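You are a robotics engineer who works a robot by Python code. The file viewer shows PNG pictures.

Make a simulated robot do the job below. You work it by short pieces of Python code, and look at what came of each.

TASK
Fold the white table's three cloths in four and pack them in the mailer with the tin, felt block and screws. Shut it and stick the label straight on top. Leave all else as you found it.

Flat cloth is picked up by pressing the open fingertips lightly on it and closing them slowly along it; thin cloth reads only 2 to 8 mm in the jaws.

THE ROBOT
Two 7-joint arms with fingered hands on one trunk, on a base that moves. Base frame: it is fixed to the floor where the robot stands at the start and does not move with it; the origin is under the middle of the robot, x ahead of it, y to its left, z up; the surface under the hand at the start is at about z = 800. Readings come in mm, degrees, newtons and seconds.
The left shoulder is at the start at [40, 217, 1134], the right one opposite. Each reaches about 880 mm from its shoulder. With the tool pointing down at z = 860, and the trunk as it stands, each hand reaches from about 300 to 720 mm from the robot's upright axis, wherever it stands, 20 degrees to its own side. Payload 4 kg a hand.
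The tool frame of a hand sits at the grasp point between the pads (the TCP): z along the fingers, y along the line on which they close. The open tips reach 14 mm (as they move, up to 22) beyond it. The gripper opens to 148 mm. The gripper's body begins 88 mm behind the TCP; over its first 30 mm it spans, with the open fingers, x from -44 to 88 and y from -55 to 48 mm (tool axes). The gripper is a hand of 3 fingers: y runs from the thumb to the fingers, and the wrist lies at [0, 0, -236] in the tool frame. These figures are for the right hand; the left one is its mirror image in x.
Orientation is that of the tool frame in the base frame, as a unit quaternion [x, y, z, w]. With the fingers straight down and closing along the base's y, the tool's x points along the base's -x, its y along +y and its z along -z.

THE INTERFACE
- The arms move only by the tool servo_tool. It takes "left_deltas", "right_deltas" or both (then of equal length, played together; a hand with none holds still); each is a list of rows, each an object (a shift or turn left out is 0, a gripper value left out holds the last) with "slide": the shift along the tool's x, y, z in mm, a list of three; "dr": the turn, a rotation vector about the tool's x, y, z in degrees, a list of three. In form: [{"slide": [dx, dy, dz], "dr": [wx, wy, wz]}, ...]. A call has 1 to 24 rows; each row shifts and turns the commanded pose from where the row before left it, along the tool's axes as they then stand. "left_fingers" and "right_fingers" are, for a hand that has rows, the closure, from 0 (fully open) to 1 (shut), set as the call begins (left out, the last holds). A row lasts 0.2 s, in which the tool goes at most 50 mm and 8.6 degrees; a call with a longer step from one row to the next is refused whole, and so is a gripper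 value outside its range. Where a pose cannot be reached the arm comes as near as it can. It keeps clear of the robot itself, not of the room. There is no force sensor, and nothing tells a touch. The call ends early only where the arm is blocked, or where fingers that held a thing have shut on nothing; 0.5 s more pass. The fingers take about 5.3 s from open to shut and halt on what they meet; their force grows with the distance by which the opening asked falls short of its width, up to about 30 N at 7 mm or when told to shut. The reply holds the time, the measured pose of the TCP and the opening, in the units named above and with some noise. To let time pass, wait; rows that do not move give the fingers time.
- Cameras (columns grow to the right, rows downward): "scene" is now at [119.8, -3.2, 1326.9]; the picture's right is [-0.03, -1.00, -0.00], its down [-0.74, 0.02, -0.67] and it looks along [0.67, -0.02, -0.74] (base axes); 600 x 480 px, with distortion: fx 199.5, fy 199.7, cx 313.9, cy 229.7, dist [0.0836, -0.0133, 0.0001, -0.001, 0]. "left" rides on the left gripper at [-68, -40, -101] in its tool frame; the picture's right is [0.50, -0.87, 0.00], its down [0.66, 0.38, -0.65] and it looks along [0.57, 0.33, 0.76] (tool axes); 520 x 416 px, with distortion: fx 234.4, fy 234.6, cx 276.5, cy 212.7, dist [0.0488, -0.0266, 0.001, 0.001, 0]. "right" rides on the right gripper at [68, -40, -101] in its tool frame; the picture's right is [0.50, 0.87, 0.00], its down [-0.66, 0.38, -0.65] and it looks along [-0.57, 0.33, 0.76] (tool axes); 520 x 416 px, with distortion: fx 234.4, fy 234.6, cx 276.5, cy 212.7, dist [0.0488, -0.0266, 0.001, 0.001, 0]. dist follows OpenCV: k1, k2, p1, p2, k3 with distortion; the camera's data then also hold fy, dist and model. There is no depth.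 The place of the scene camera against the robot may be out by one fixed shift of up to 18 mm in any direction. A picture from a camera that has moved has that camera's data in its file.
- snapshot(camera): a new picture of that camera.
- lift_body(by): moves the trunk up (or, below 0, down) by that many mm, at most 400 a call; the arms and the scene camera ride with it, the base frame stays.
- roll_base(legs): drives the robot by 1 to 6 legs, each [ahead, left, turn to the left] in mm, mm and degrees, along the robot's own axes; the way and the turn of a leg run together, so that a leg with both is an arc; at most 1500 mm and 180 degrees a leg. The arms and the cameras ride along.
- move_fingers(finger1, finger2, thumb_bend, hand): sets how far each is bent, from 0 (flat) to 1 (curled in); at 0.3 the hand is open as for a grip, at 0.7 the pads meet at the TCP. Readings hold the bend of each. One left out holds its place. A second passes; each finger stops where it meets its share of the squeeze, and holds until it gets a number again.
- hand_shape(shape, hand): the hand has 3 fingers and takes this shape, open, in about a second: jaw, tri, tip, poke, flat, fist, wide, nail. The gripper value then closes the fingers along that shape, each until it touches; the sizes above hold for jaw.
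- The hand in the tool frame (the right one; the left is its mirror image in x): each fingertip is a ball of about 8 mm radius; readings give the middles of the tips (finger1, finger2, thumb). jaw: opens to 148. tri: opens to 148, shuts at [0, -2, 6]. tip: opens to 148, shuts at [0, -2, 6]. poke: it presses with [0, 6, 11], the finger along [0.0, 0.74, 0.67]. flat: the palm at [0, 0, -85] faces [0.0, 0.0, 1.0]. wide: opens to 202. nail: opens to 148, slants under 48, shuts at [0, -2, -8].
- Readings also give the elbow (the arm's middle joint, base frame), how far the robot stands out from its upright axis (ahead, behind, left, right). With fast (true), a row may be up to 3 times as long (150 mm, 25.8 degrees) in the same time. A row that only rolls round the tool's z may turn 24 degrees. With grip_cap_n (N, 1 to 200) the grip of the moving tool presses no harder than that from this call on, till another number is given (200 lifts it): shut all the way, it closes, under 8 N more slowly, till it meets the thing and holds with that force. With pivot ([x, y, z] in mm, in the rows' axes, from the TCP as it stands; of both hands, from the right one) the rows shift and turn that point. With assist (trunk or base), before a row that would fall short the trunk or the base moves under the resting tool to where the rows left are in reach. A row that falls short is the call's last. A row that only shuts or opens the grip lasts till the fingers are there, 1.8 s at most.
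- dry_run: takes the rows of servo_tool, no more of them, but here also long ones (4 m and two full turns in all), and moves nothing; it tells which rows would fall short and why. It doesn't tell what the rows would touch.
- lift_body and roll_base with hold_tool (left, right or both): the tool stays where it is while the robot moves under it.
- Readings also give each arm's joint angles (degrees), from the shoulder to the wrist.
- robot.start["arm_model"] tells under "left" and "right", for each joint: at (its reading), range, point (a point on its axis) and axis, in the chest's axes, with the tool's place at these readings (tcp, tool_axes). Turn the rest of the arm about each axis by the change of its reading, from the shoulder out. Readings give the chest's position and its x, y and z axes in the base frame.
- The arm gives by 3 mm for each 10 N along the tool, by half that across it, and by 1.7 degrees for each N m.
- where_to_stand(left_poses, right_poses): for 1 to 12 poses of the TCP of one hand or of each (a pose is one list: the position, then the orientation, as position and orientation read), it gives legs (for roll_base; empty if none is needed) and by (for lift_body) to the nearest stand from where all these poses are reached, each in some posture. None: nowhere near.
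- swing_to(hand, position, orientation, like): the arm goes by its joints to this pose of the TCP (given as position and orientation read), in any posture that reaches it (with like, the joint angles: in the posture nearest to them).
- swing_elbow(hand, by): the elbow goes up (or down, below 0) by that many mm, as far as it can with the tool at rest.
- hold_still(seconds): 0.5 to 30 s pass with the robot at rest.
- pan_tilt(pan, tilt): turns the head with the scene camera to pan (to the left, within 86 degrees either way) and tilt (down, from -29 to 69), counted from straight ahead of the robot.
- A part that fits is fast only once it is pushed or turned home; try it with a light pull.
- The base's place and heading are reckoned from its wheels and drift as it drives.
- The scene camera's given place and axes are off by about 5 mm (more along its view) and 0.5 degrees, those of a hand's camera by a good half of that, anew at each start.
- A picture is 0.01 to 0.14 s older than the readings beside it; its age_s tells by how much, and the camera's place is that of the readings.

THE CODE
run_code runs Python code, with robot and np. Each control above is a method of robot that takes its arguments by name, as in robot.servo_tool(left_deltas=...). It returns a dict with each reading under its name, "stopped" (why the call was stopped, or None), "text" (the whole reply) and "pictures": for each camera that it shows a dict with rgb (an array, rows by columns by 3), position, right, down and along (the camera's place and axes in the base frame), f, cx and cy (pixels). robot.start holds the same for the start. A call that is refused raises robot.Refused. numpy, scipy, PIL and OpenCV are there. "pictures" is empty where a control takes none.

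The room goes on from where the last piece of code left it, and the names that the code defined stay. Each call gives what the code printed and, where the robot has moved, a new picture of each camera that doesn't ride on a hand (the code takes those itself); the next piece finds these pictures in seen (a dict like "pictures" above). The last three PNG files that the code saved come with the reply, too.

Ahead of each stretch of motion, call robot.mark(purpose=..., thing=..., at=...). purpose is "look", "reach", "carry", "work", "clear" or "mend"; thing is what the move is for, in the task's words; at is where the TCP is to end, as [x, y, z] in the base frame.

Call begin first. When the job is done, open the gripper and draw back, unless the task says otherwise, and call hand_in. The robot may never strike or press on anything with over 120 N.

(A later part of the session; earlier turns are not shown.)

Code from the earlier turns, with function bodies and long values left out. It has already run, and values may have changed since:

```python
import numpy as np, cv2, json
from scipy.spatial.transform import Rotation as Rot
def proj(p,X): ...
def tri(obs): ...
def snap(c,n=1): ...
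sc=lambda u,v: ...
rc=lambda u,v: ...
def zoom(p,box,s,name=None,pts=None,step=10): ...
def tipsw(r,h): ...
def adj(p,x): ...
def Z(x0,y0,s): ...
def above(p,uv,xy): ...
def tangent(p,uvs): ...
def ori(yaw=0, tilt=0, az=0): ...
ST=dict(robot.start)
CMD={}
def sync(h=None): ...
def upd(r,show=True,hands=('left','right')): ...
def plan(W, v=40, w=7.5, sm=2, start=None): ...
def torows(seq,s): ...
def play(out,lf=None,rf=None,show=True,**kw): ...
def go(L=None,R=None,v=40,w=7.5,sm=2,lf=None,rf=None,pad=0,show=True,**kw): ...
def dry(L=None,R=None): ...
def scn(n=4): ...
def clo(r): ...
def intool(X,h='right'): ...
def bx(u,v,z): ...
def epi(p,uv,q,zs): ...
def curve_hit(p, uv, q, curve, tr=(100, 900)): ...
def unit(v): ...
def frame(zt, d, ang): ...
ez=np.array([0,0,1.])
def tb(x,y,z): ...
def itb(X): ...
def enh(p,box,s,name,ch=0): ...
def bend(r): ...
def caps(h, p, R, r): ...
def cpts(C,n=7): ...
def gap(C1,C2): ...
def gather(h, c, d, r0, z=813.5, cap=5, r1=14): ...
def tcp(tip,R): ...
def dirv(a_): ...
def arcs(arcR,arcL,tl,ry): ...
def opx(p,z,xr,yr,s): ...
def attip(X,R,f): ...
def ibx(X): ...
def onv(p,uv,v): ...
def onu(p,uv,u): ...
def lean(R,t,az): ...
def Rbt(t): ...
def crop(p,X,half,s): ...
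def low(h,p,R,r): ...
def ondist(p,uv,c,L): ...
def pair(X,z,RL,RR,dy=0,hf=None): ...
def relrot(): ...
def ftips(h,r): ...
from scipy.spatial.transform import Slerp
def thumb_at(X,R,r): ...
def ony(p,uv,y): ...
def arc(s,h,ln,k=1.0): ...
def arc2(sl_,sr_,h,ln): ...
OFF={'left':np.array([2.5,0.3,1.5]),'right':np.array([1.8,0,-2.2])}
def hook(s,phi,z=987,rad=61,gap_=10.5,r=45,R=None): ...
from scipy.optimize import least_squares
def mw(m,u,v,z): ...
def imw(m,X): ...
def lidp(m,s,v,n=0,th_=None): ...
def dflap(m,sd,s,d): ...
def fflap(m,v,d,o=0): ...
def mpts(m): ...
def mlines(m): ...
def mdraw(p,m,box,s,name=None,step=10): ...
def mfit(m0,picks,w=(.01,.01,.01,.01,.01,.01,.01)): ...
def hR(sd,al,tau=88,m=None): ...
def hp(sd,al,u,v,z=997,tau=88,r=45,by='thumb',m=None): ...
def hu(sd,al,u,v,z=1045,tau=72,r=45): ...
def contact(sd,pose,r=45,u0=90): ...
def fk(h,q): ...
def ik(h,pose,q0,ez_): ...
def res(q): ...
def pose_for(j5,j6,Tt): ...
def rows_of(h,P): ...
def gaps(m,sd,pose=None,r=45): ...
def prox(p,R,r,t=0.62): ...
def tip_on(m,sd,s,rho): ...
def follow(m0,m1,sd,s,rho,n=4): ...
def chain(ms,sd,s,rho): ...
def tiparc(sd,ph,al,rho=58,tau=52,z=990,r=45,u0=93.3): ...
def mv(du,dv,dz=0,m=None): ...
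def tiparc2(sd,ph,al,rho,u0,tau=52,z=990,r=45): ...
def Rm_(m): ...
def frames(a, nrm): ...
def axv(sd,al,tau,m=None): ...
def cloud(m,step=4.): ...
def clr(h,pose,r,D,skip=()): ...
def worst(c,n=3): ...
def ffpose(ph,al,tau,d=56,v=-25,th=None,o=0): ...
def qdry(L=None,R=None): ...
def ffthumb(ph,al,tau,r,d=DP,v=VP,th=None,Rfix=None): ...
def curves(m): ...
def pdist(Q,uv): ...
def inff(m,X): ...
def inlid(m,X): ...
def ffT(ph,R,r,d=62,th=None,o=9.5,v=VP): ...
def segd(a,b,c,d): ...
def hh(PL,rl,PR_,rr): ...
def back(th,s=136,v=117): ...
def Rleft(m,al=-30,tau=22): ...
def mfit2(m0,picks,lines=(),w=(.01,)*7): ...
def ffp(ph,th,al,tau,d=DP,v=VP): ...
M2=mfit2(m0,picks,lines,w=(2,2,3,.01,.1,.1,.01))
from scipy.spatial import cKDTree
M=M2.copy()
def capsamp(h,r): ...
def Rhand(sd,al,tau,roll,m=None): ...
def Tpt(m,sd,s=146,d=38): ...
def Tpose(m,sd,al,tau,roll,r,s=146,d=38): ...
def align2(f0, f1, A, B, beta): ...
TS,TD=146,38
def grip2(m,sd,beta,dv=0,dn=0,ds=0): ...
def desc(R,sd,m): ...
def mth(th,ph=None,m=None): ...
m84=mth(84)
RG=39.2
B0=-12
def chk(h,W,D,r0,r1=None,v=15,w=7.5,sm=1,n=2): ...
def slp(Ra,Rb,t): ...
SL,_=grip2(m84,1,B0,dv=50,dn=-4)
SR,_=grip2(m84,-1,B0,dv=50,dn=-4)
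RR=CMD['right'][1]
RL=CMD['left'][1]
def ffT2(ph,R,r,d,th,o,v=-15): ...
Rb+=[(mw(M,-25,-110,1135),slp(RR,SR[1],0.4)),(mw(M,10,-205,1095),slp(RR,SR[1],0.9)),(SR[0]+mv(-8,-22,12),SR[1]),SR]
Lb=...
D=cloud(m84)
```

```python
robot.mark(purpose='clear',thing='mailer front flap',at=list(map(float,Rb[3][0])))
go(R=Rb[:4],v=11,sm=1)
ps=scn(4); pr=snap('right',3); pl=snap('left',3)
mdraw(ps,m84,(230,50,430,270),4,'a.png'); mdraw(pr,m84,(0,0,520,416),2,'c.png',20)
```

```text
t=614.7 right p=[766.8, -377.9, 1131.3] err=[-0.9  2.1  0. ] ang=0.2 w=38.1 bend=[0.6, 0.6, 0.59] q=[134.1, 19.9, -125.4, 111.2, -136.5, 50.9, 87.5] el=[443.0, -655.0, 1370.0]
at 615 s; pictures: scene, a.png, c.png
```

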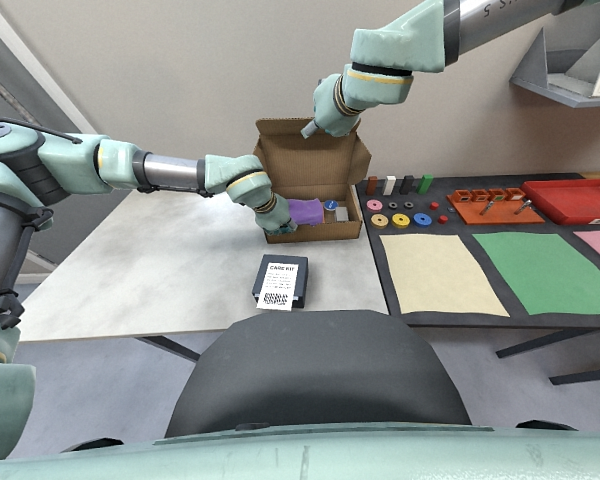

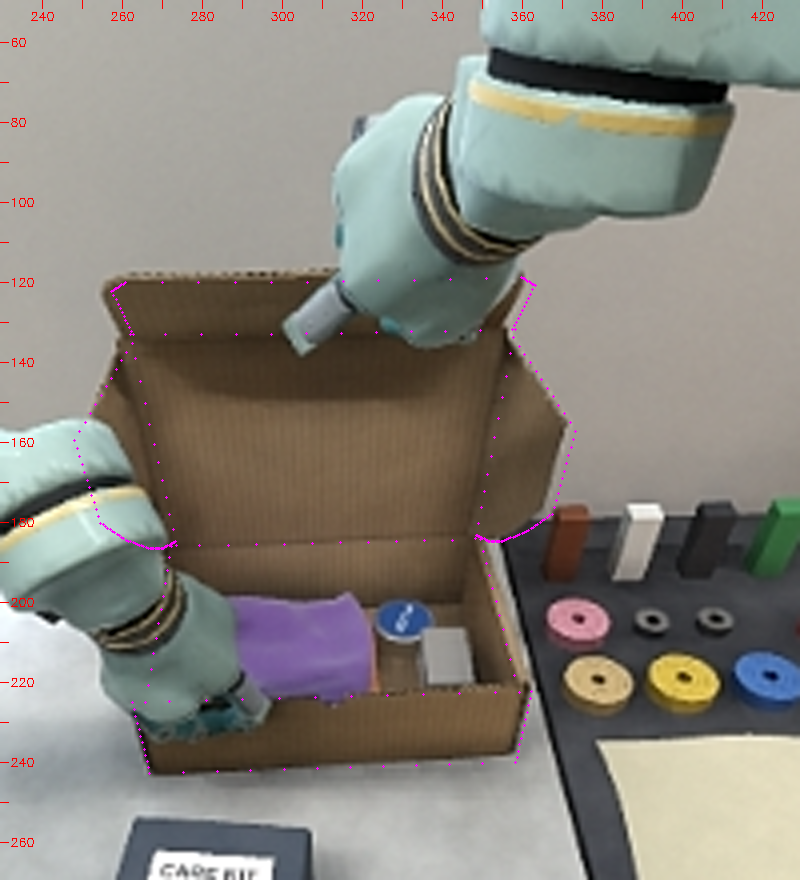

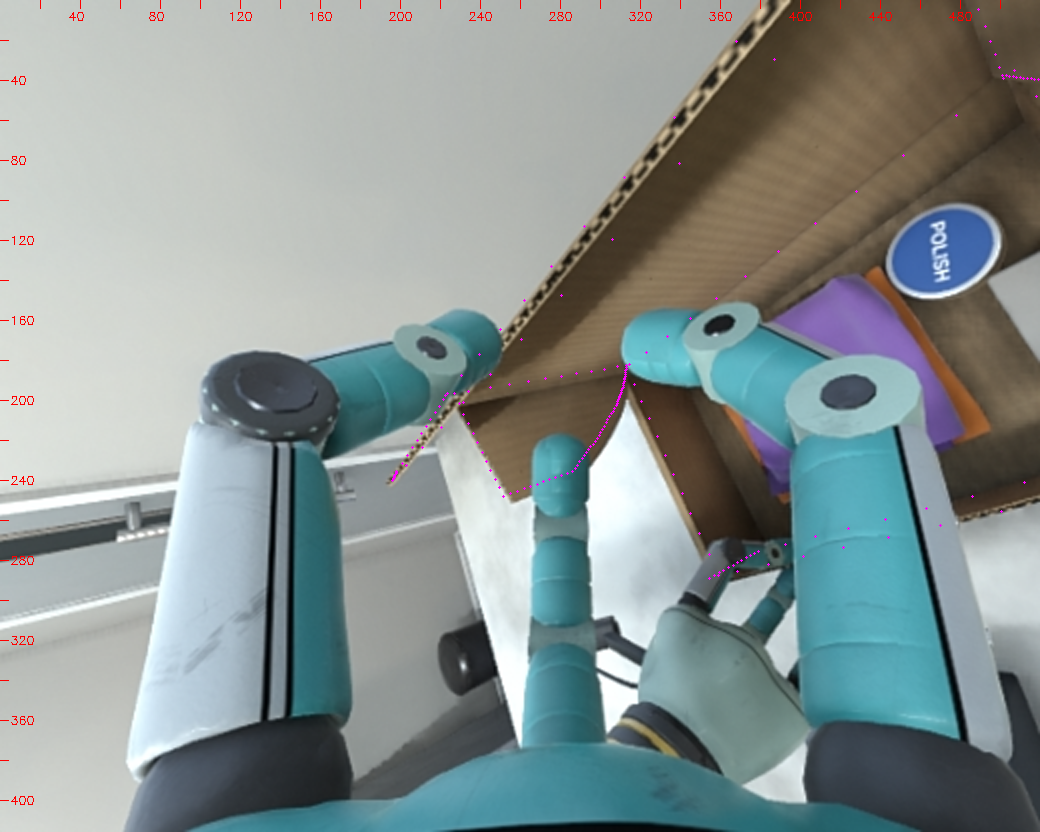

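```python
picks=[(ps,'fbL',(267.5,242.7)),(ps,'fbR',(358,238)),(ps,'topR',(371,155.5)),(ps,'creaseL',(259.7,134.5)),(ps,'creaseR',(356,131.7)),(pr,'topL',(256,251)),(pr,'creaseL',(228,204))]
lines=[(pr,'fftip',[(385,4),(340,60),(300,110),(260,158),(210,221)]),(pl,'frim',[(230,108),(260,152)]),(ps,'fftip',[(270,118),(310,117)]),(ps,'frim',[(330,222),(350,221.3)]),(ps,'hinge',[(300,185.5),(340,184)])]
m0=m84.copy(); m0[6]=35
M=mfit2(m0,picks,lines); m84=M.copy()
SL,_=grip2(M,1,B0,dv=48,dn=-5,ds=4); SR,_=grip2(M,-1,B0,dv=48,dn=-5,ds=4)
RR=CMD['right'][1]; RL=CMD['left'][1]
Rb=[(mw(M,-22,-60,1138),slp(RR,SR[1],0.15)),(mw(M,-18,-130,1130),slp(RR,SR[1],0.5)),(mw(M,15,-205,1098),slp(RR,SR[1],0.9)),(SR[0]+mv(-6,-22,14),SR[1]),SR]
Lb=[(CMD['left'][0]+mv(-4,2,26),RL),(mw(M,-90,140,962),slp(RL,SL[1],0.3)),(mw(M,-50,210,1012),slp(RL,SL[1],0.6)),(mw(M,12,228,1058),slp(RL,SL[1],0.9)),(SL[0]+mv(-6,22,10),SL[1]),SL]
D=cloud(M); chk('left',Lb,D,14,RG); chk('right',Rb,D,28,RG)
t=qdry(L=Lb)+qdry(R=Rb); print(t)
if 'fall short' not in t:
    robot.mark(purpose='reach',thing='mailer dust flaps',at=list(map(float,SL[0])))
    go(L=[CMD['left']],lf=clo(18),grip_cap_n=30)
    go(L=Lb,R=Rb,v=22,sm=1,lf=clo(RG),rf=clo(RG))
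print(ST['left_fingertips'],ST['right_fingertips'])
ps=scn(4); pr=snap('right',3); pl=snap('left',3)
mdraw(ps,M,(210,50,430,270),4,'a.png'); mdraw(pl,M,(0,0,520,416),2,'b.png',20); mdraw(pr,M,(0,0,520,416),2,'c.png',20)
```

```text
fit [ 777.8 -355.5   -1.4   82.1   66.    61.2   33.3] rms 1.14
left 25 ['0:8walls -2', '2:5walls 17', '4:5walls 26', '6:5walls 43', '8:6dL 26', '10:7dL 17', '12:7dL 23', '14:8dL 31', '16:2dL 40', '18:2dL 36', '20:2dL 25', '22:2dL 19', '24:8dL 14']
right 19 ['0:8ff 18', '2:8ff 26', '4:8ff 22', '6:8ff 16', '8:8ff 14', '10:8ff 26', '12:5ff 46', '14:5ff 43', '16:5dR 23', '18:8dR 14']
every row is in reachevery row is in reach
t=616.3 left p=[674.2, -270.0, 880.3] err=[ 0.5  0.  -0.1] ang=0.2 w=19.9 bend=[0.65, 0.65, 0.65] q=[96.8, 32.4, -106.1, 115.2, -130.9, 75.0, 70.2] el=[543.0, 45.0, 1167.0]
Traceback (most recent call last):
  File "code265", line 14, in <module>
    go(L=Lb,R=Rb,v=22,sm=1,lf=clo(RG),rf=clo(RG))
    ~~^^^^^^^^^^^^^^^^^^^^^^^^^^^^^^^^^^^^^^^^^^^
  File "code7", line 66, in go
    out=plan(W,v,w,sm)
  File "code7", line 32, in plan
    dur=[max(1e-3,max(max(np.linalg.norm(Pp[h][i+1]-Pp[h][i])/vs[i],np.degrees((Rr[h][i+1]*Rr[h][i].inv()).magnitude())/w) for h in hs)) for i in range(n)]
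                  ~~~^^^^^^^^^^^^^^^^^^^^^^^^^^^^^^^^^^^^^^^^^^^^^^^^^^^^^^^^^^^^^^^^^^^^^^^^^^^^^^^^^^^^^^^^^^^^^^^^^^^^^^^^^^^^^^^^^^
  File "code7", line 32, in <genexpr>
    dur=[max(1e-3,max(max(np.linalg.norm(Pp[h][i+1]-Pp[h][i])/vs[i],np.degrees((Rr[h][i+1]*Rr[h][i].inv()).magnitude())/w) for h in hs)) for i in range(n)]
                                         ~~~~~^^^^^
IndexError: list index out of range
at 616 s; pictures: scene
```

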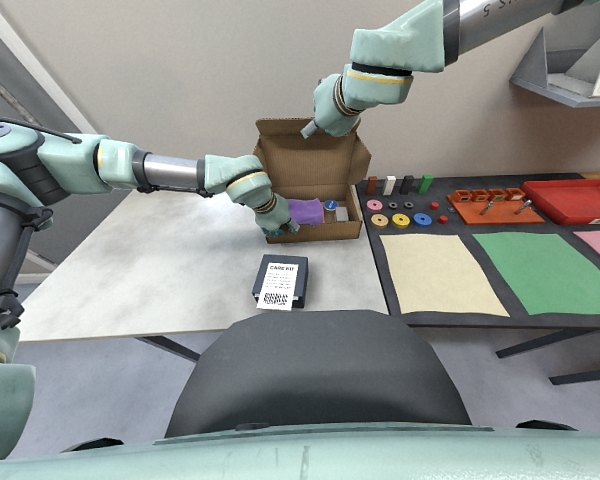

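```python
Rb2=[(0.5*(CMD['right'][0]+Rb[0][0]),slp(RR,SR[1],0.07))]+Rb
go(L=Lb,R=Rb2,v=22,sm=1,lf=clo(RG),rf=clo(RG))
print(ST['left_fingertips'],ST['right_fingertips'])
ps=scn(4); pr=snap('right',3); pl=snap('left',3)
mdraw(ps,M,(210,50,430,270),4,'a.png'); mdraw(pl,M,(0,0,520,416),2,'b.png',20); mdraw(pr,M,(0,0,520,416),2,'c.png',20)
```

```text
t=620.3 left p=[831.2, -194.4, 1058.0] err=[ 1.5 -0.6 -0.4] ang=0.4 w=61.6 bend=[0.53, 0.53, 0.54] q=[104.2, 36.5, -94.0, 70.3, -88.0, 77.9, -1.0] el=[524.0, 68.0, 1212.0]
t=620.3 right p=[820.7, -517.0, 1054.2] err=[-0.3  2.  -0.5] ang=0.4 w=61.9 bend=[0.53, 0.53, 0.53] q=[112.5, 31.6, -114.3, 64.4, -65.0, 69.7, -12.2] el=[480.0, -725.0, 1250.0]
[[-33.9, 18.5, 6.1], [34.1, 20.4, 6.3], [0.4, -39.5, 5.6]] [[33.5, 18.5, 6.3], [-33.7, 19.0, 6.4], [-0.4, -38.5, 5.2]]
at 620 s; pictures: scene, a.png, b.png, c.png
```

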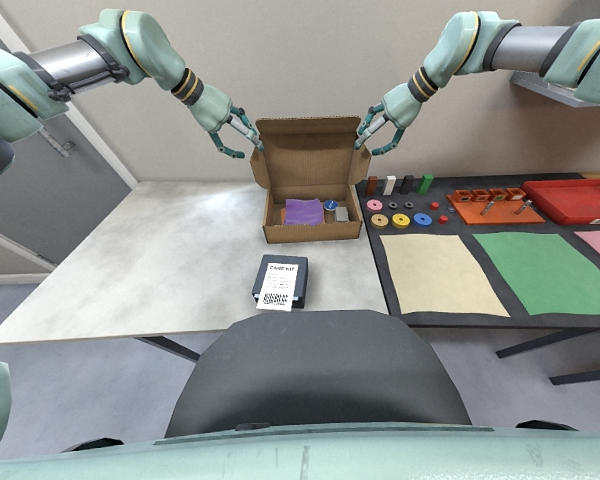

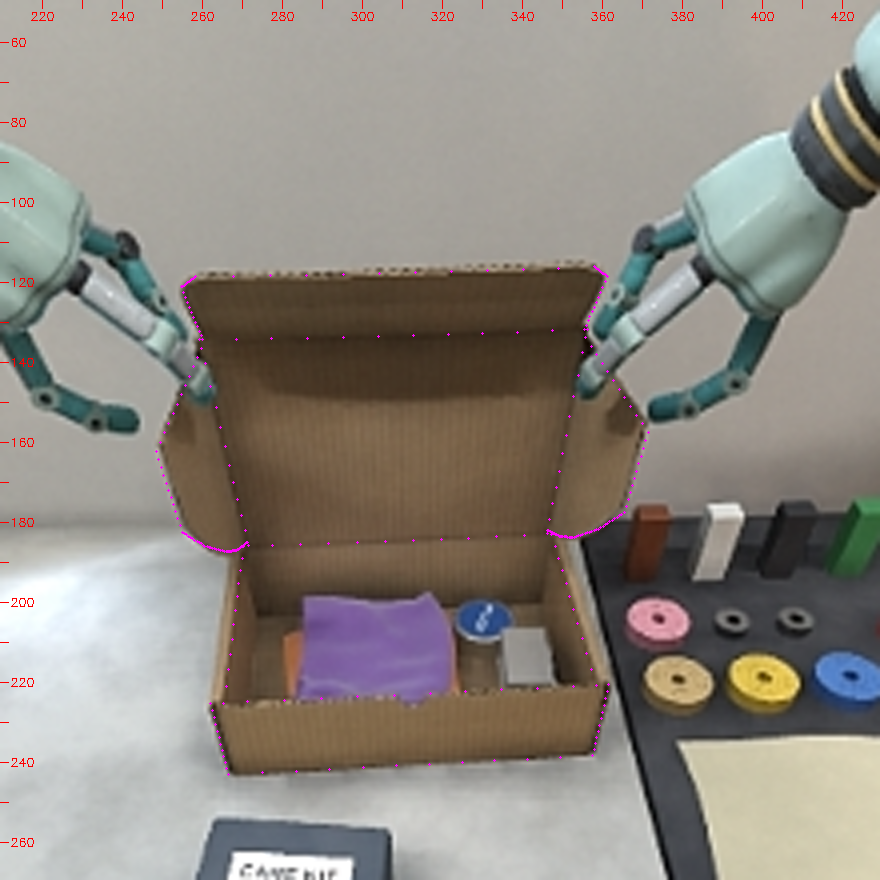

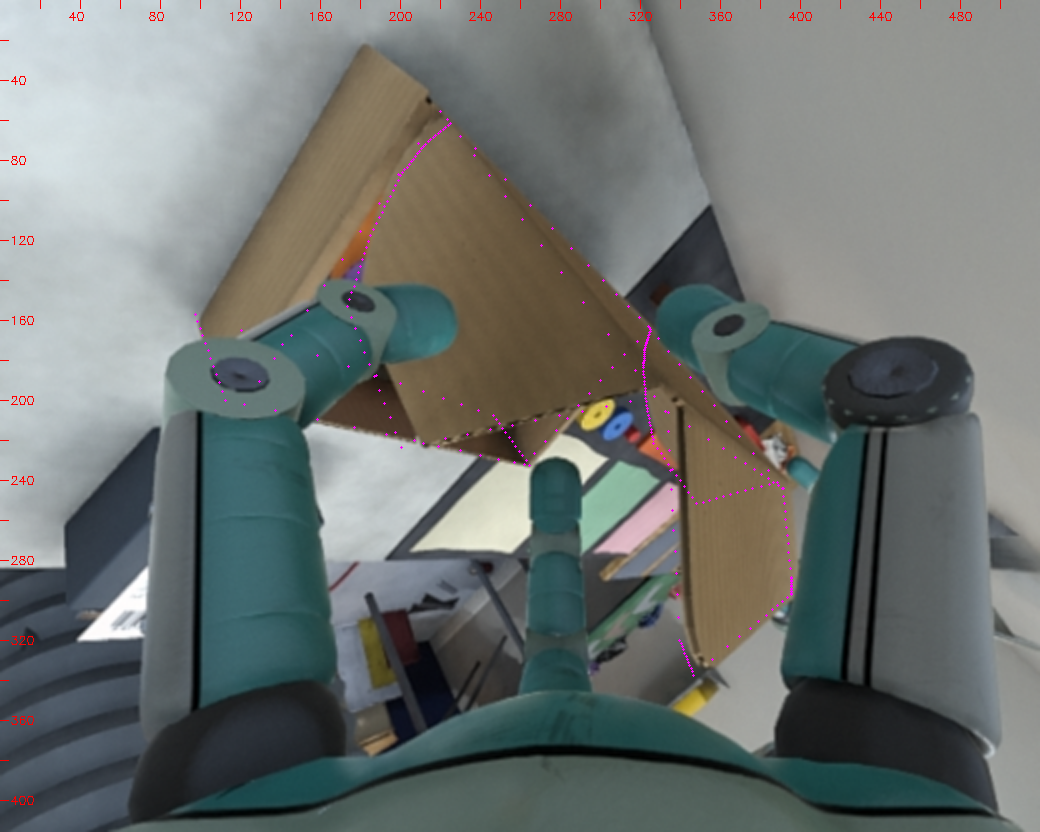

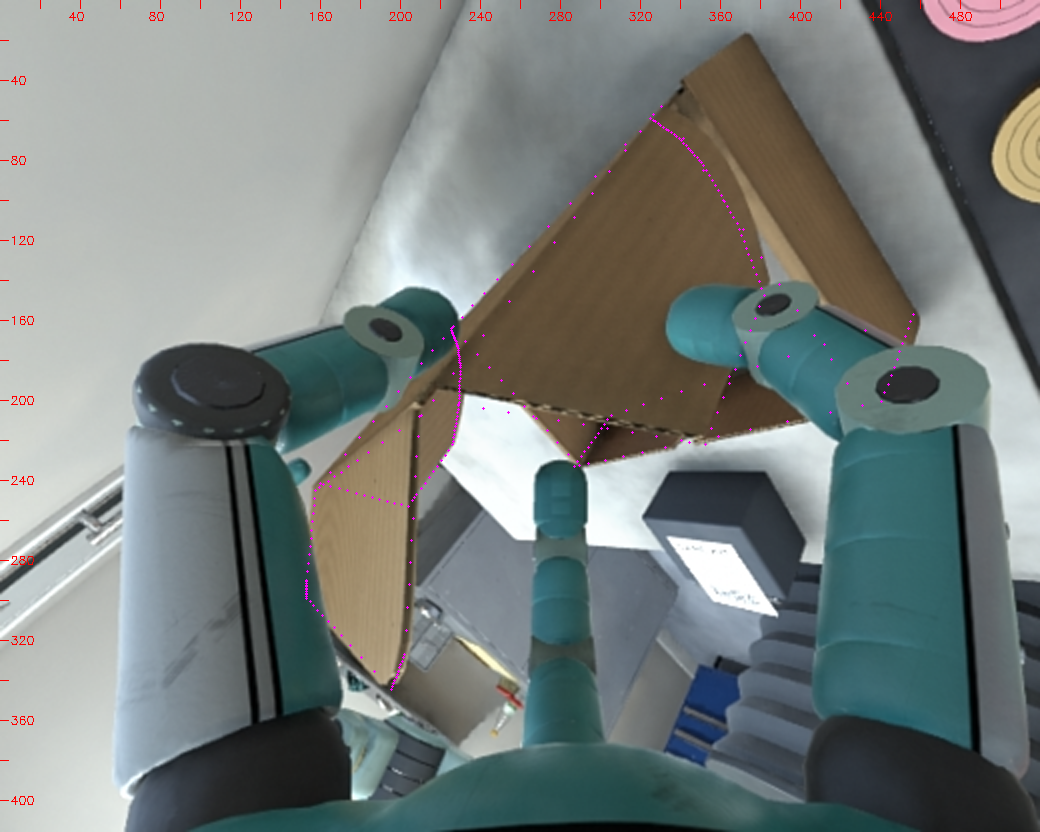

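```python
picks=[(ps,'fbL',(267.5,242.7)),(ps,'fbR',(358,238)),(ps,'topR',(370.7,156)),(ps,'topL',(249.3,160.5)),(ps,'creaseL',(259.7,134.7)),(ps,'creaseR',(356,132)),(pr,'topR',(348,221)),(pl,'topL',(212,223)),(pl,'creaseR',(392,238)),(pr,'creaseL',(157,243)),(pl,'fbR',(252,213)),(pr,'fbR',(459,157)),(pl,'fbL',(100,158))]
lines=[(pr,'slantR',[(240,197),(280,204),(320,214)]),(pl,'slantL',[(240,215),(280,205),(310,196)]),(pl,'ffsideL',[(341,215),(342,260),(344,300)]),(pr,'ffsideR',[(207,215),(206,260),(203,310)])]
M2=mfit2(M,picks,lines,w=(.3,.3,.5,.1,.01,.01,.01))
for h in ('left','right'): print(h,[inlid(M2,t).round(1) for t in tipsw(ST,h)])
```

```text
fit [ 778.4 -358.4   -1.5   83.5   67.9   63.8   37.4] rms 1.72
left [array([150.3, 193.6,  33.1]), array([180.3, 135.2,  50.9]), array([182.5, 157.7, -14. ])]
right [array([ 146.7, -185.1,   35.7]), array([ 177. , -127.5,   52. ]), array([ 179. , -150.1,  -10.5])]
at 620 s; pictures: none, as the robot has not moved
```

```python
for h,p in (('left',pl),('right',pr)):
    T=tipsw(ST,h); U=proj(p,T); dist=np.linalg.norm(T-np.array(p['position']),axis=1); print(h,U.round(1).tolist(),(234*8/dist).round(1))
zoom(pl,(170,120,380,260),5,'b.png',pts=proj(pl,tipsw(ST,'left'))); zoom(pr,(170,120,380,260),5,'c.png',pts=proj(pr,tipsw(ST,'right')))
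```

```text
left [[211.0, 161.5], [274.5, 240.5], [342.5, 163.5]] [14.6 11.6 14.6]
right [[338.2, 163.9], [273.7, 241.3], [207.7, 166.4]] [14.8 11.7 14.8]
at 620 s; pictures: b.png, c.png
```

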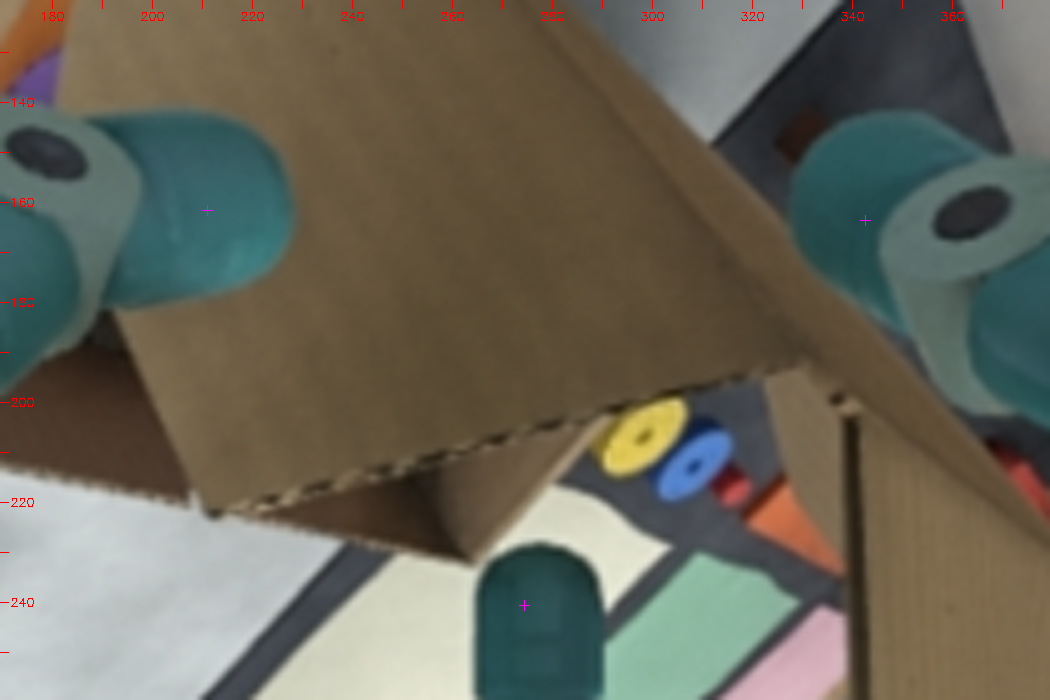

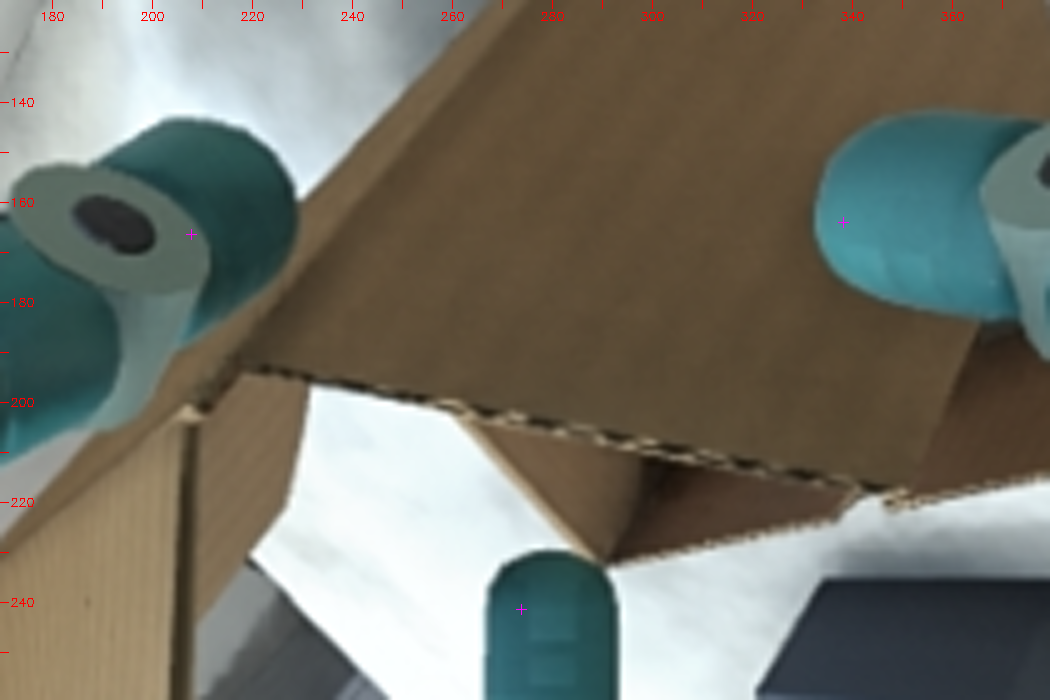

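```python
SEEN={'left':[(210.5,161),(277.5,241),(345.5,160.5)],'right':[(350,162),(280,242.5),(211.5,161.5)]}
CC={}
def shift(p,c):
    q=dict(p); q['position']=np.array(p['position'])+c[0]*np.array(p['right'])+c[1]*np.array(p['down'])+c[2]*np.array(p['along']); return q
for h,p in (('left',pl),('right',pr)):
    T=tipsw(ST,h); s=least_squares(lambda c:np.r_[(proj(shift(p,c),T)-np.array(SEEN[h])).ravel(),c*[0.1,0.1,0.7]],np.zeros(3)); CC[h]=s.x; print(h,s.x.round(1),s.fun.round(1))
def hsnap(h,n=3): return shift(snap(h,n),CC[h])
pl=shift(pl,CC['left']); pr=shift(pr,CC['right'])
_mp=mpts
def mpts(m):
    D=_mp(m)
    for k,sd in (('L',1),('R',-1)):
        f=np.radians(m[4] if sd>0 else m[5]); df=lambda s,d: lidp(m,s,sd*(135.5+d*np.cos(f)),d*np.sin(f))
        D['low'+k]=df(82.5,77.5); D['top'+k]=df(153.5,77.5); D['root'+k]=df(182,0); D['froot'+k]=lidp(m,189,sd*132.5)
    return D
picks=[(ps,'fbL',(267.5,242.7)),(ps,'fbR',(358,238)),(ps,'topR',(370.7,156)),(ps,'topL',(249.3,160.5)),(ps,'creaseL',(259.7,134.7)),(ps,'creaseR',(356,132)),(pr,'topR',(349,220)),(pl,'topL',(212,222.5)),(pr,'creaseL',(157,243)),(pr,'fbR',(459,157)),(pl,'fbL',(100,158)),(pl,'frootL',(339,201.5)),(pr,'frootR',(207.5,202.5)),(pl,'rootL',(330,193)),(pr,'rootR',(217,193)),(pl,'frR',(264,232)),(pr,'frL',(291,232))]
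lines=[(pr,'slantR',[(240,196),(280,204),(320,213)]),(pl,'slantL',[(240,215),(280,205),(310,196)]),(pl,'ffsideL',[(341,215),(342,260),(344,300)]),(pr,'ffsideR',[(207,215),(206,260),(203,310)])]
M2=mfit2(M,picks,lines,w=(.1,.1,.3,.1,.01,.01,.01))
for h in ('left','right'): print(h,[inlid(M2,t).round(1) for t in tipsw(ST,h)])
D=mpts(M2); print([(k,(proj(p,D[k][None])[0]-uv).round(1).tolist()) for p,k,uv in picks])
```

```text
left [-0.9  0.4  2. ] [ 1.2 -1.  -1.6 -0.6 -0.   1.5 -0.1  0.   1.4]
right [-3.9  0.5  4.5] [-1.3 -1.1 -0.4 -1.2  1.5  2.  -0.4  0.1  3.2]
fit [ 781.3 -355.5   -1.1   82.1   71.2   66.2   33.5] rms 1.55
left [array([151.3, 190.4,  31.2]), array([181.7, 132.1,  48.7]), array([182.3, 154.2, -16.4])]
right [array([ 148. , -188.3,   36.1]), array([ 178.7, -130.5,   51.4]), array([ 179.2, -153.5,  -11. ])]
[('fbL', [-0.7, -0.2]), ('fbR', [-0.4, -0.5]), ('topR', [-1.0, 1.6]), ('topL', [1.2, 2.0]), ('creaseL', [0.1, -0.7]), ('creaseR', [-0.5, -0.8]), ('topR', [5.0, 0.4]), ('topL', [-4.9, 0.9]), ('creaseL', [-0.3, 0.4]), ('fbR', [1.9, -4.2]), ('fbL', [-1.8, -3.3]), ('frootL', [1.1, 0.8]), ('frootR', [-0.2, 0.1]), ('rootL', [1.7, -0.6]), ('rootR', [-0.8, -0.9]), ('frR', [-0.6, -1.5]), ('frL', [-0.6, -0.6])]
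at 620 s; pictures: none, as the robot has not moved
```

```python
M=M2.copy()
OFF['left']=np.array([-1.0,0.5,0.4]); OFF['right']=np.array([0.4,-2.2,0.2])
seqi=[(26,-5,1),(11,-4,0),(-2,-1.5,0)]
Li=[grip2(M,1,B0,dv,dn,ds)[0] for dv,dn,ds in seqi]; Ri=[grip2(M,-1,B0,dv,dn,ds)[0] for dv,dn,ds in seqi]
t=qdry(Li,Ri); print(t)
if 'fall short' not in t:
    robot.mark(purpose='work',thing='mailer dust flaps and lid',at=list(map(float,Li[-1][0])))
    go(L=Li,R=Ri,v=7,sm=1)
m=mth(M[3],95)
for h in ('left','right'): print(h,[inlid(m,t).round(1) for t in tipsw(ST,h)])
ps=scn(4); pr=hsnap('right'); pl=hsnap('left')
mdraw(ps,m,(210,50,430,270),4,'a.png'); mdraw(pl,m,(0,0,520,416),2,'b.png',20); mdraw(pr,m,(0,0,520,416),2,'c.png',20)
```

```text
every row is in reach
t=623.5 left p=[826.2, -243.7, 1052.7] err=[ 1.1 -0.3 -0.2] ang=0.4 w=61.9 bend=[0.53, 0.53, 0.54] q=[103.6, 32.4, -93.8, 72.6, -89.9, 74.7, 6.6] el=[536.0, 44.9, 1212.0]
t=623.5 right p=[821.6, -468.7, 1052.3] err=[-0.4  2.4 -0.4] ang=0.3 w=62.6 bend=[0.53, 0.53, 0.53] q=[112.2, 27.5, -113.6, 66.0, -65.6, 66.4, -6.1] el=[492.0, -702.0, 1253.0]
left [array([147.1, 141.2,  37.7]), array([177. ,  82.8,  53.4]), array([177.7, 104.8, -11.7])]
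right [array([ 146.1, -141.2,   37.5]), array([176.9, -82.4,  52. ]), array([ 177.3, -104.9,  -10.6])]
at 624 s; pictures: scene, a.png, b.png, c.png
```

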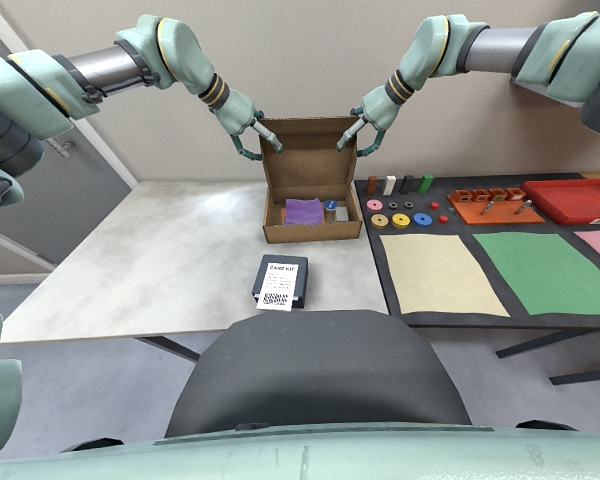

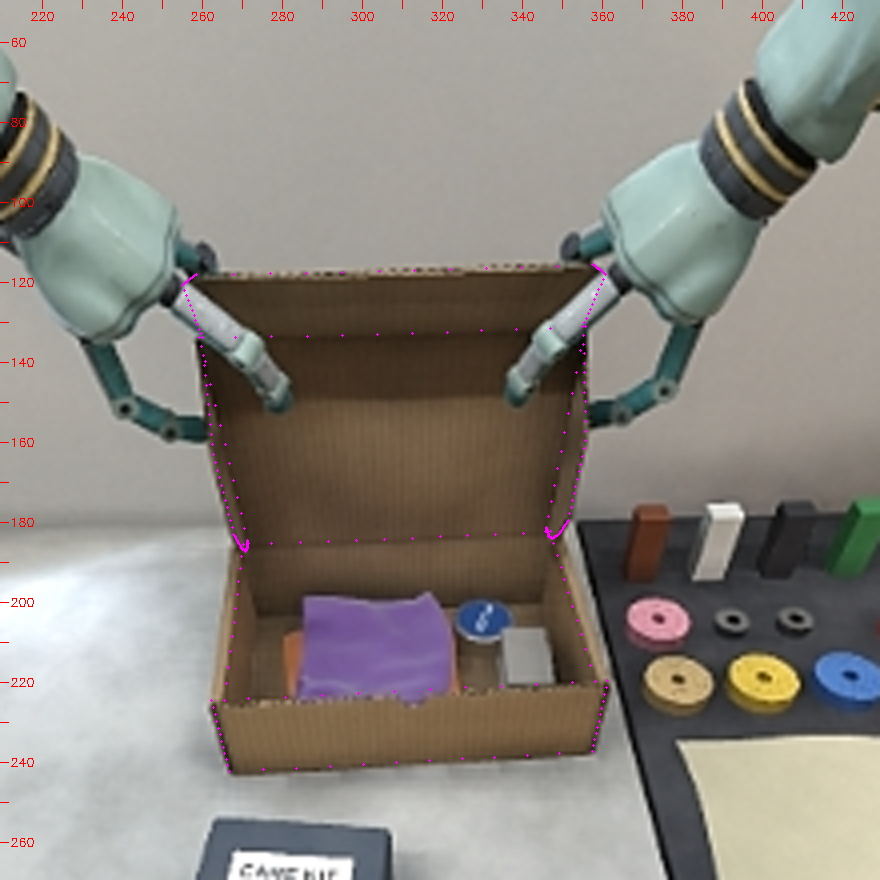

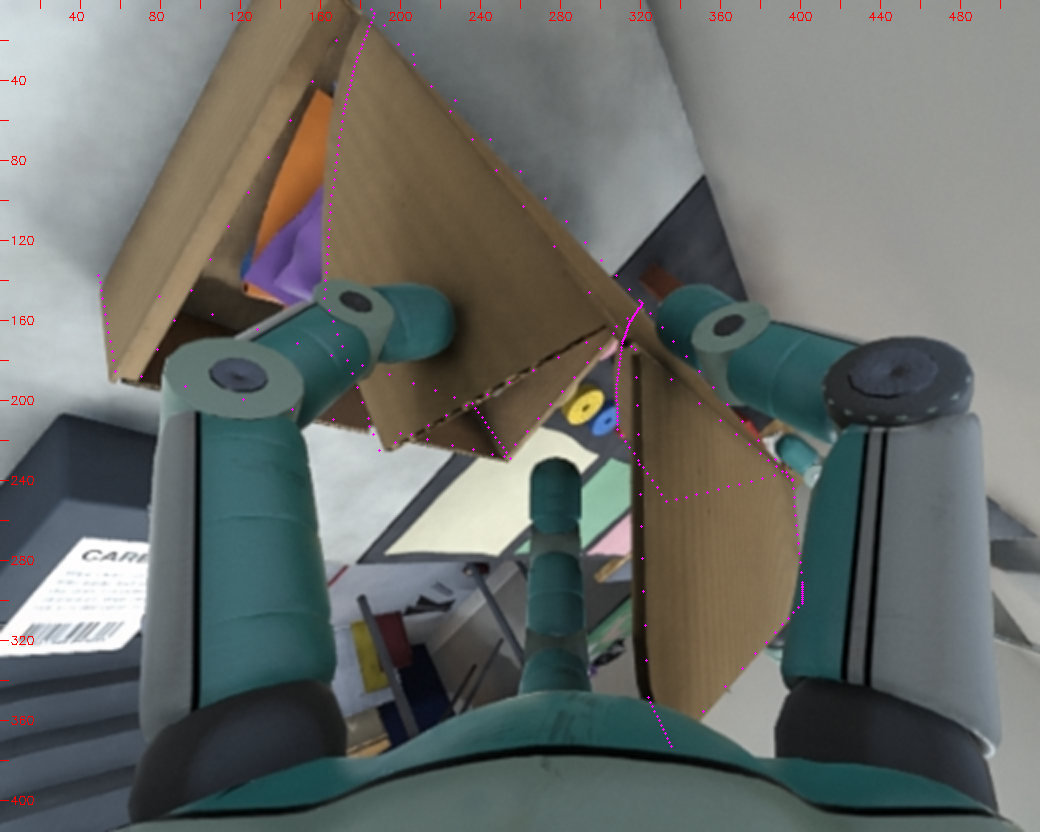

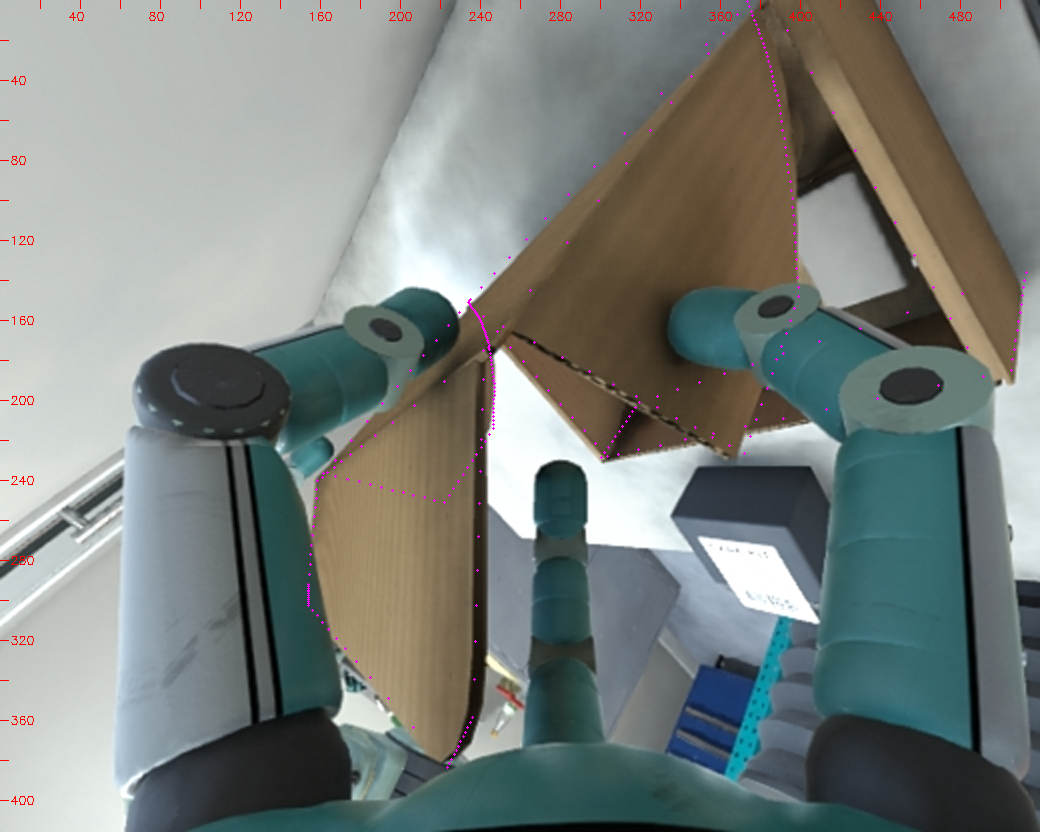

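```python
M0=M.copy()
def mshift(th,du,ph=95):
    m=mth(th,ph,M0); m[:2]=mw(M0,du,0,0)[:2]; return m
def betaf(th): return np.interp(th,[35,45,55,70,82],[25,14,5,-5,-12])
def both(seq,dv=-2):
    L=[grip2(mshift(th,du),1,betaf(th),dv,0)[0] for th,du in seq]; R=[grip2(mshift(th,du),-1,betaf(th),dv,0)[0] for th,du in seq]; return L,R
seqA=[(76,0),(69,-1),(62,-3)]; seqB=[(55,-7),(48,-13),(41,-20),(35,-27)]
L,R=both(seqA+seqB); t=qdry(L,R); print(t)
for (th,du),P in zip(seqA+seqB,L): print(th,desc(P[1],1,M0),worst(clr('left',P,RG,cloud(mshift(th,du)),skip=[(5,'dL'),(8,'lid'),(8,'ff')]),2))
if 'fall short' not in t:
    L,R=both(seqA); go(L=L,R=R,v=8,w=3,sm=1)
m=mshift(62,-3)
ps=scn(4); pr=hsnap('right'); pl=hsnap('left')
mdraw(ps,m,(210,50,430,270),4,'a.png'); mdraw(pl,m,(0,0,520,416),2,'b.png',20); mdraw(pr,m,(0,0,520,416),2,'c.png',20)
```

```text
every row is in reach
76 (-56, 39) [((9, 'ff'), 8.0), ((7, 'lid'), 11.4)]
69 (-53, 43) [((9, 'ff'), 9.8), ((7, 'lid'), 11.7)]
62 (-51, 48) [((7, 'lid'), 12.2), ((7, 'ff'), 12.2)]
55 (-52, 52) [((7, 'lid'), 12.8), ((7, 'ff'), 12.8)]
48 (-53, 56) [((0, 'ff'), 12.3), ((7, 'lid'), 13.5)]
41 (-55, 59) [((0, 'ff'), 11.3), ((7, 'lid'), 14.2)]
35 (-57, 61) [((0, 'ff'), 10.4), ((1, 'ff'), 14.9)]
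t=626.2 left p=[766.5, -241.1, 1026.3] err=[ 0.4 -0.5  0. ] ang=0.3 w=62.6 bend=[0.53, 0.53, 0.53] q=[99.4, 47.1, -94.3, 104.7, -106.1, 51.1, 28.6] el=[493.0, 124.0, 1180.0]
t=626.2 right p=[762.2, -469.0, 1025.8] err=[-0.7  2.5 -0.3] ang=0.1 w=61.6 bend=[0.53, 0.53, 0.53] q=[114.8, 42.4, -118.9, 99.4, -77.6, 33.0, 15.2] el=[438.0, -781.0, 1246.0]
at 626 s; pictures: scene, a.png, b.png, c.png
```

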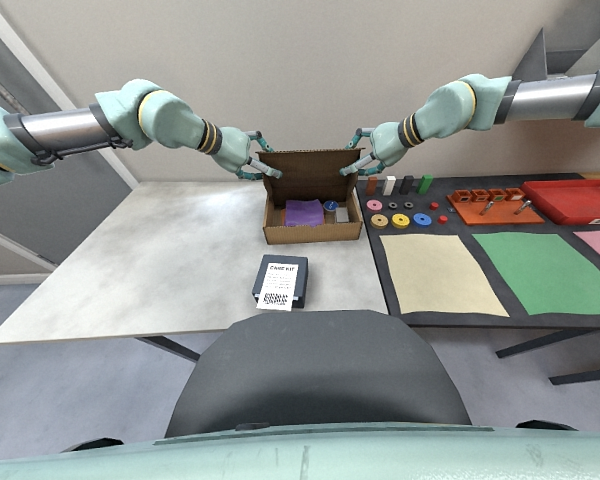

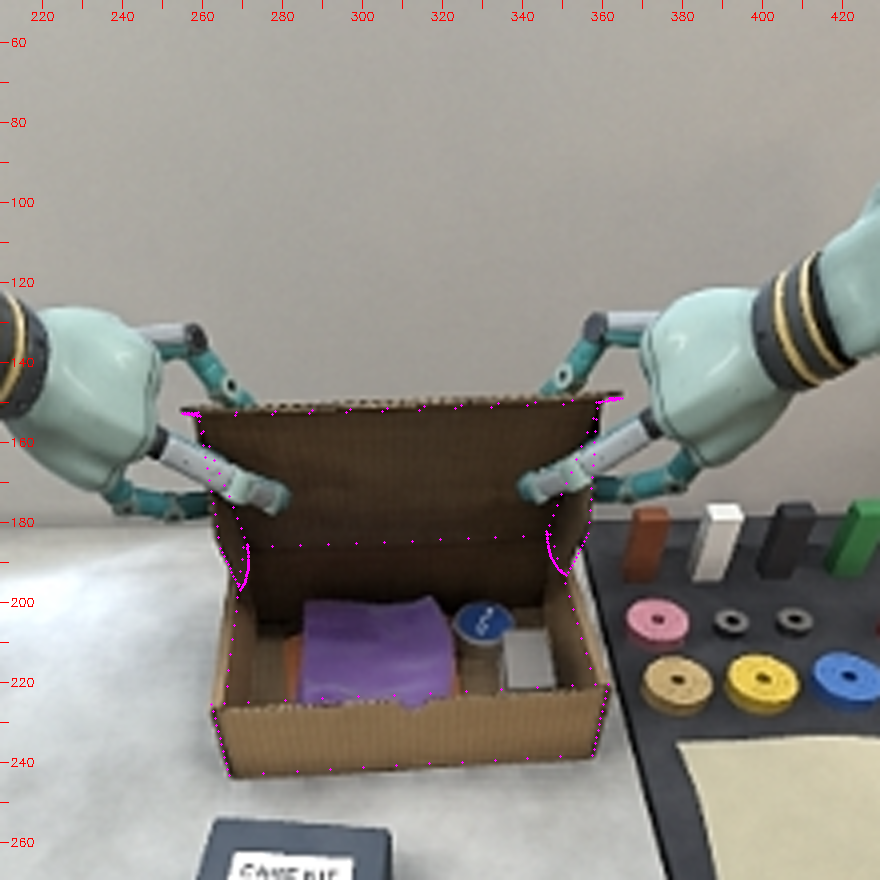

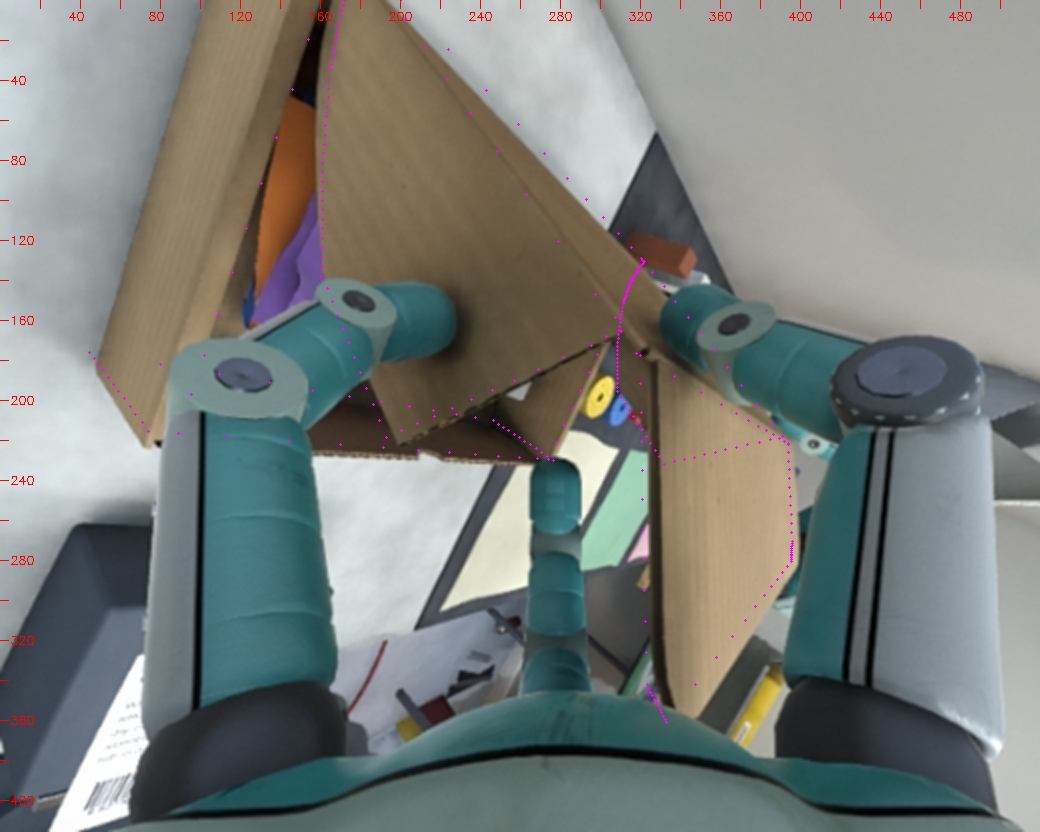

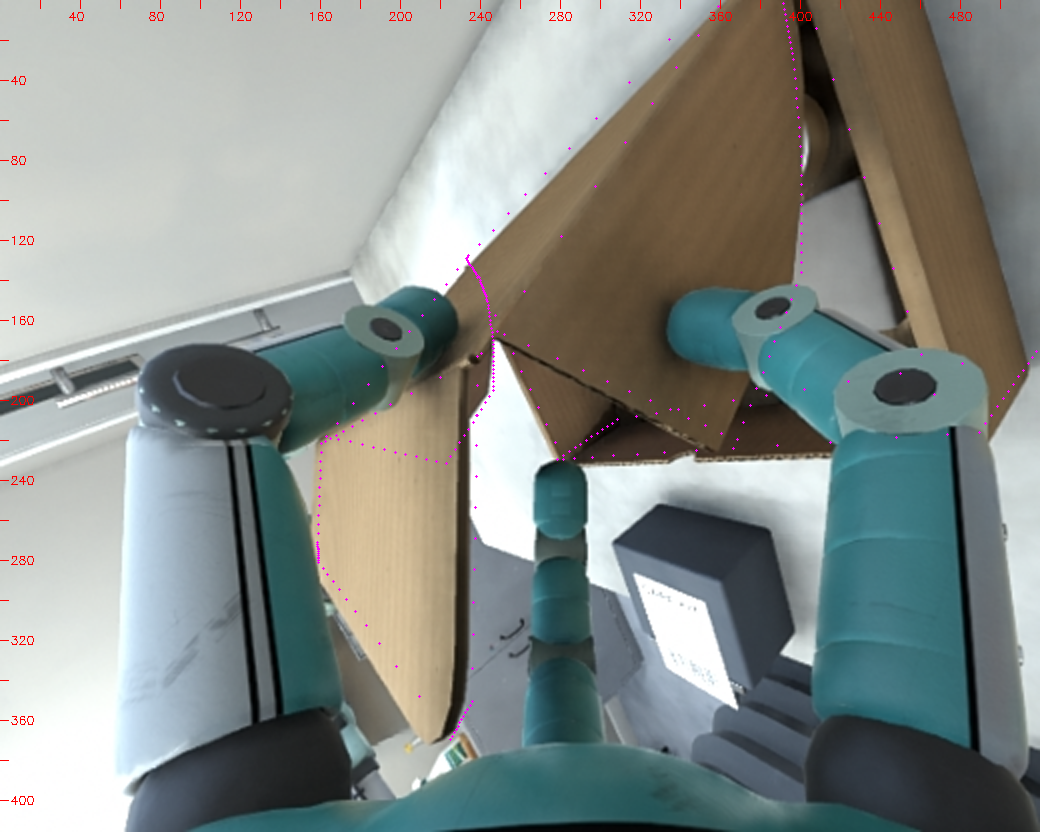

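```python
L,R=both(seqB[:2]); go(L=L,R=R,v=7,w=3,sm=1)
m=mshift(48,-13)
ps=scn(4); pr=hsnap('right'); pl=hsnap('left')
mdraw(ps,m,(210,90,430,270),4,'a.png'); mdraw(pl,m,(0,0,520,416),2,'b.png',20); mdraw(pr,m,(0,0,520,416),2,'c.png',20)
```

```text
t=628.5 left p=[725.2, -237.8, 998.2] err=[ 0.6 -0.3  0.2] ang=0.3 w=63.3 bend=[0.53, 0.53, 0.53] q=[91.8, 54.6, -93.1, 116.3, -116.0, 39.5, 31.3] el=[463.0, 159.0, 1144.0]
t=628.5 right p=[720.9, -470.8, 998.0] err=[-0.4  2.2  0.2] ang=0.2 w=61.9 bend=[0.53, 0.53, 0.53] q=[111.9, 49.9, -122.0, 111.2, -89.1, 17.9, 20.6] el=[411.0, -816.0, 1218.0]
at 629 s; pictures: scene, a.png, b.png, c.png
```

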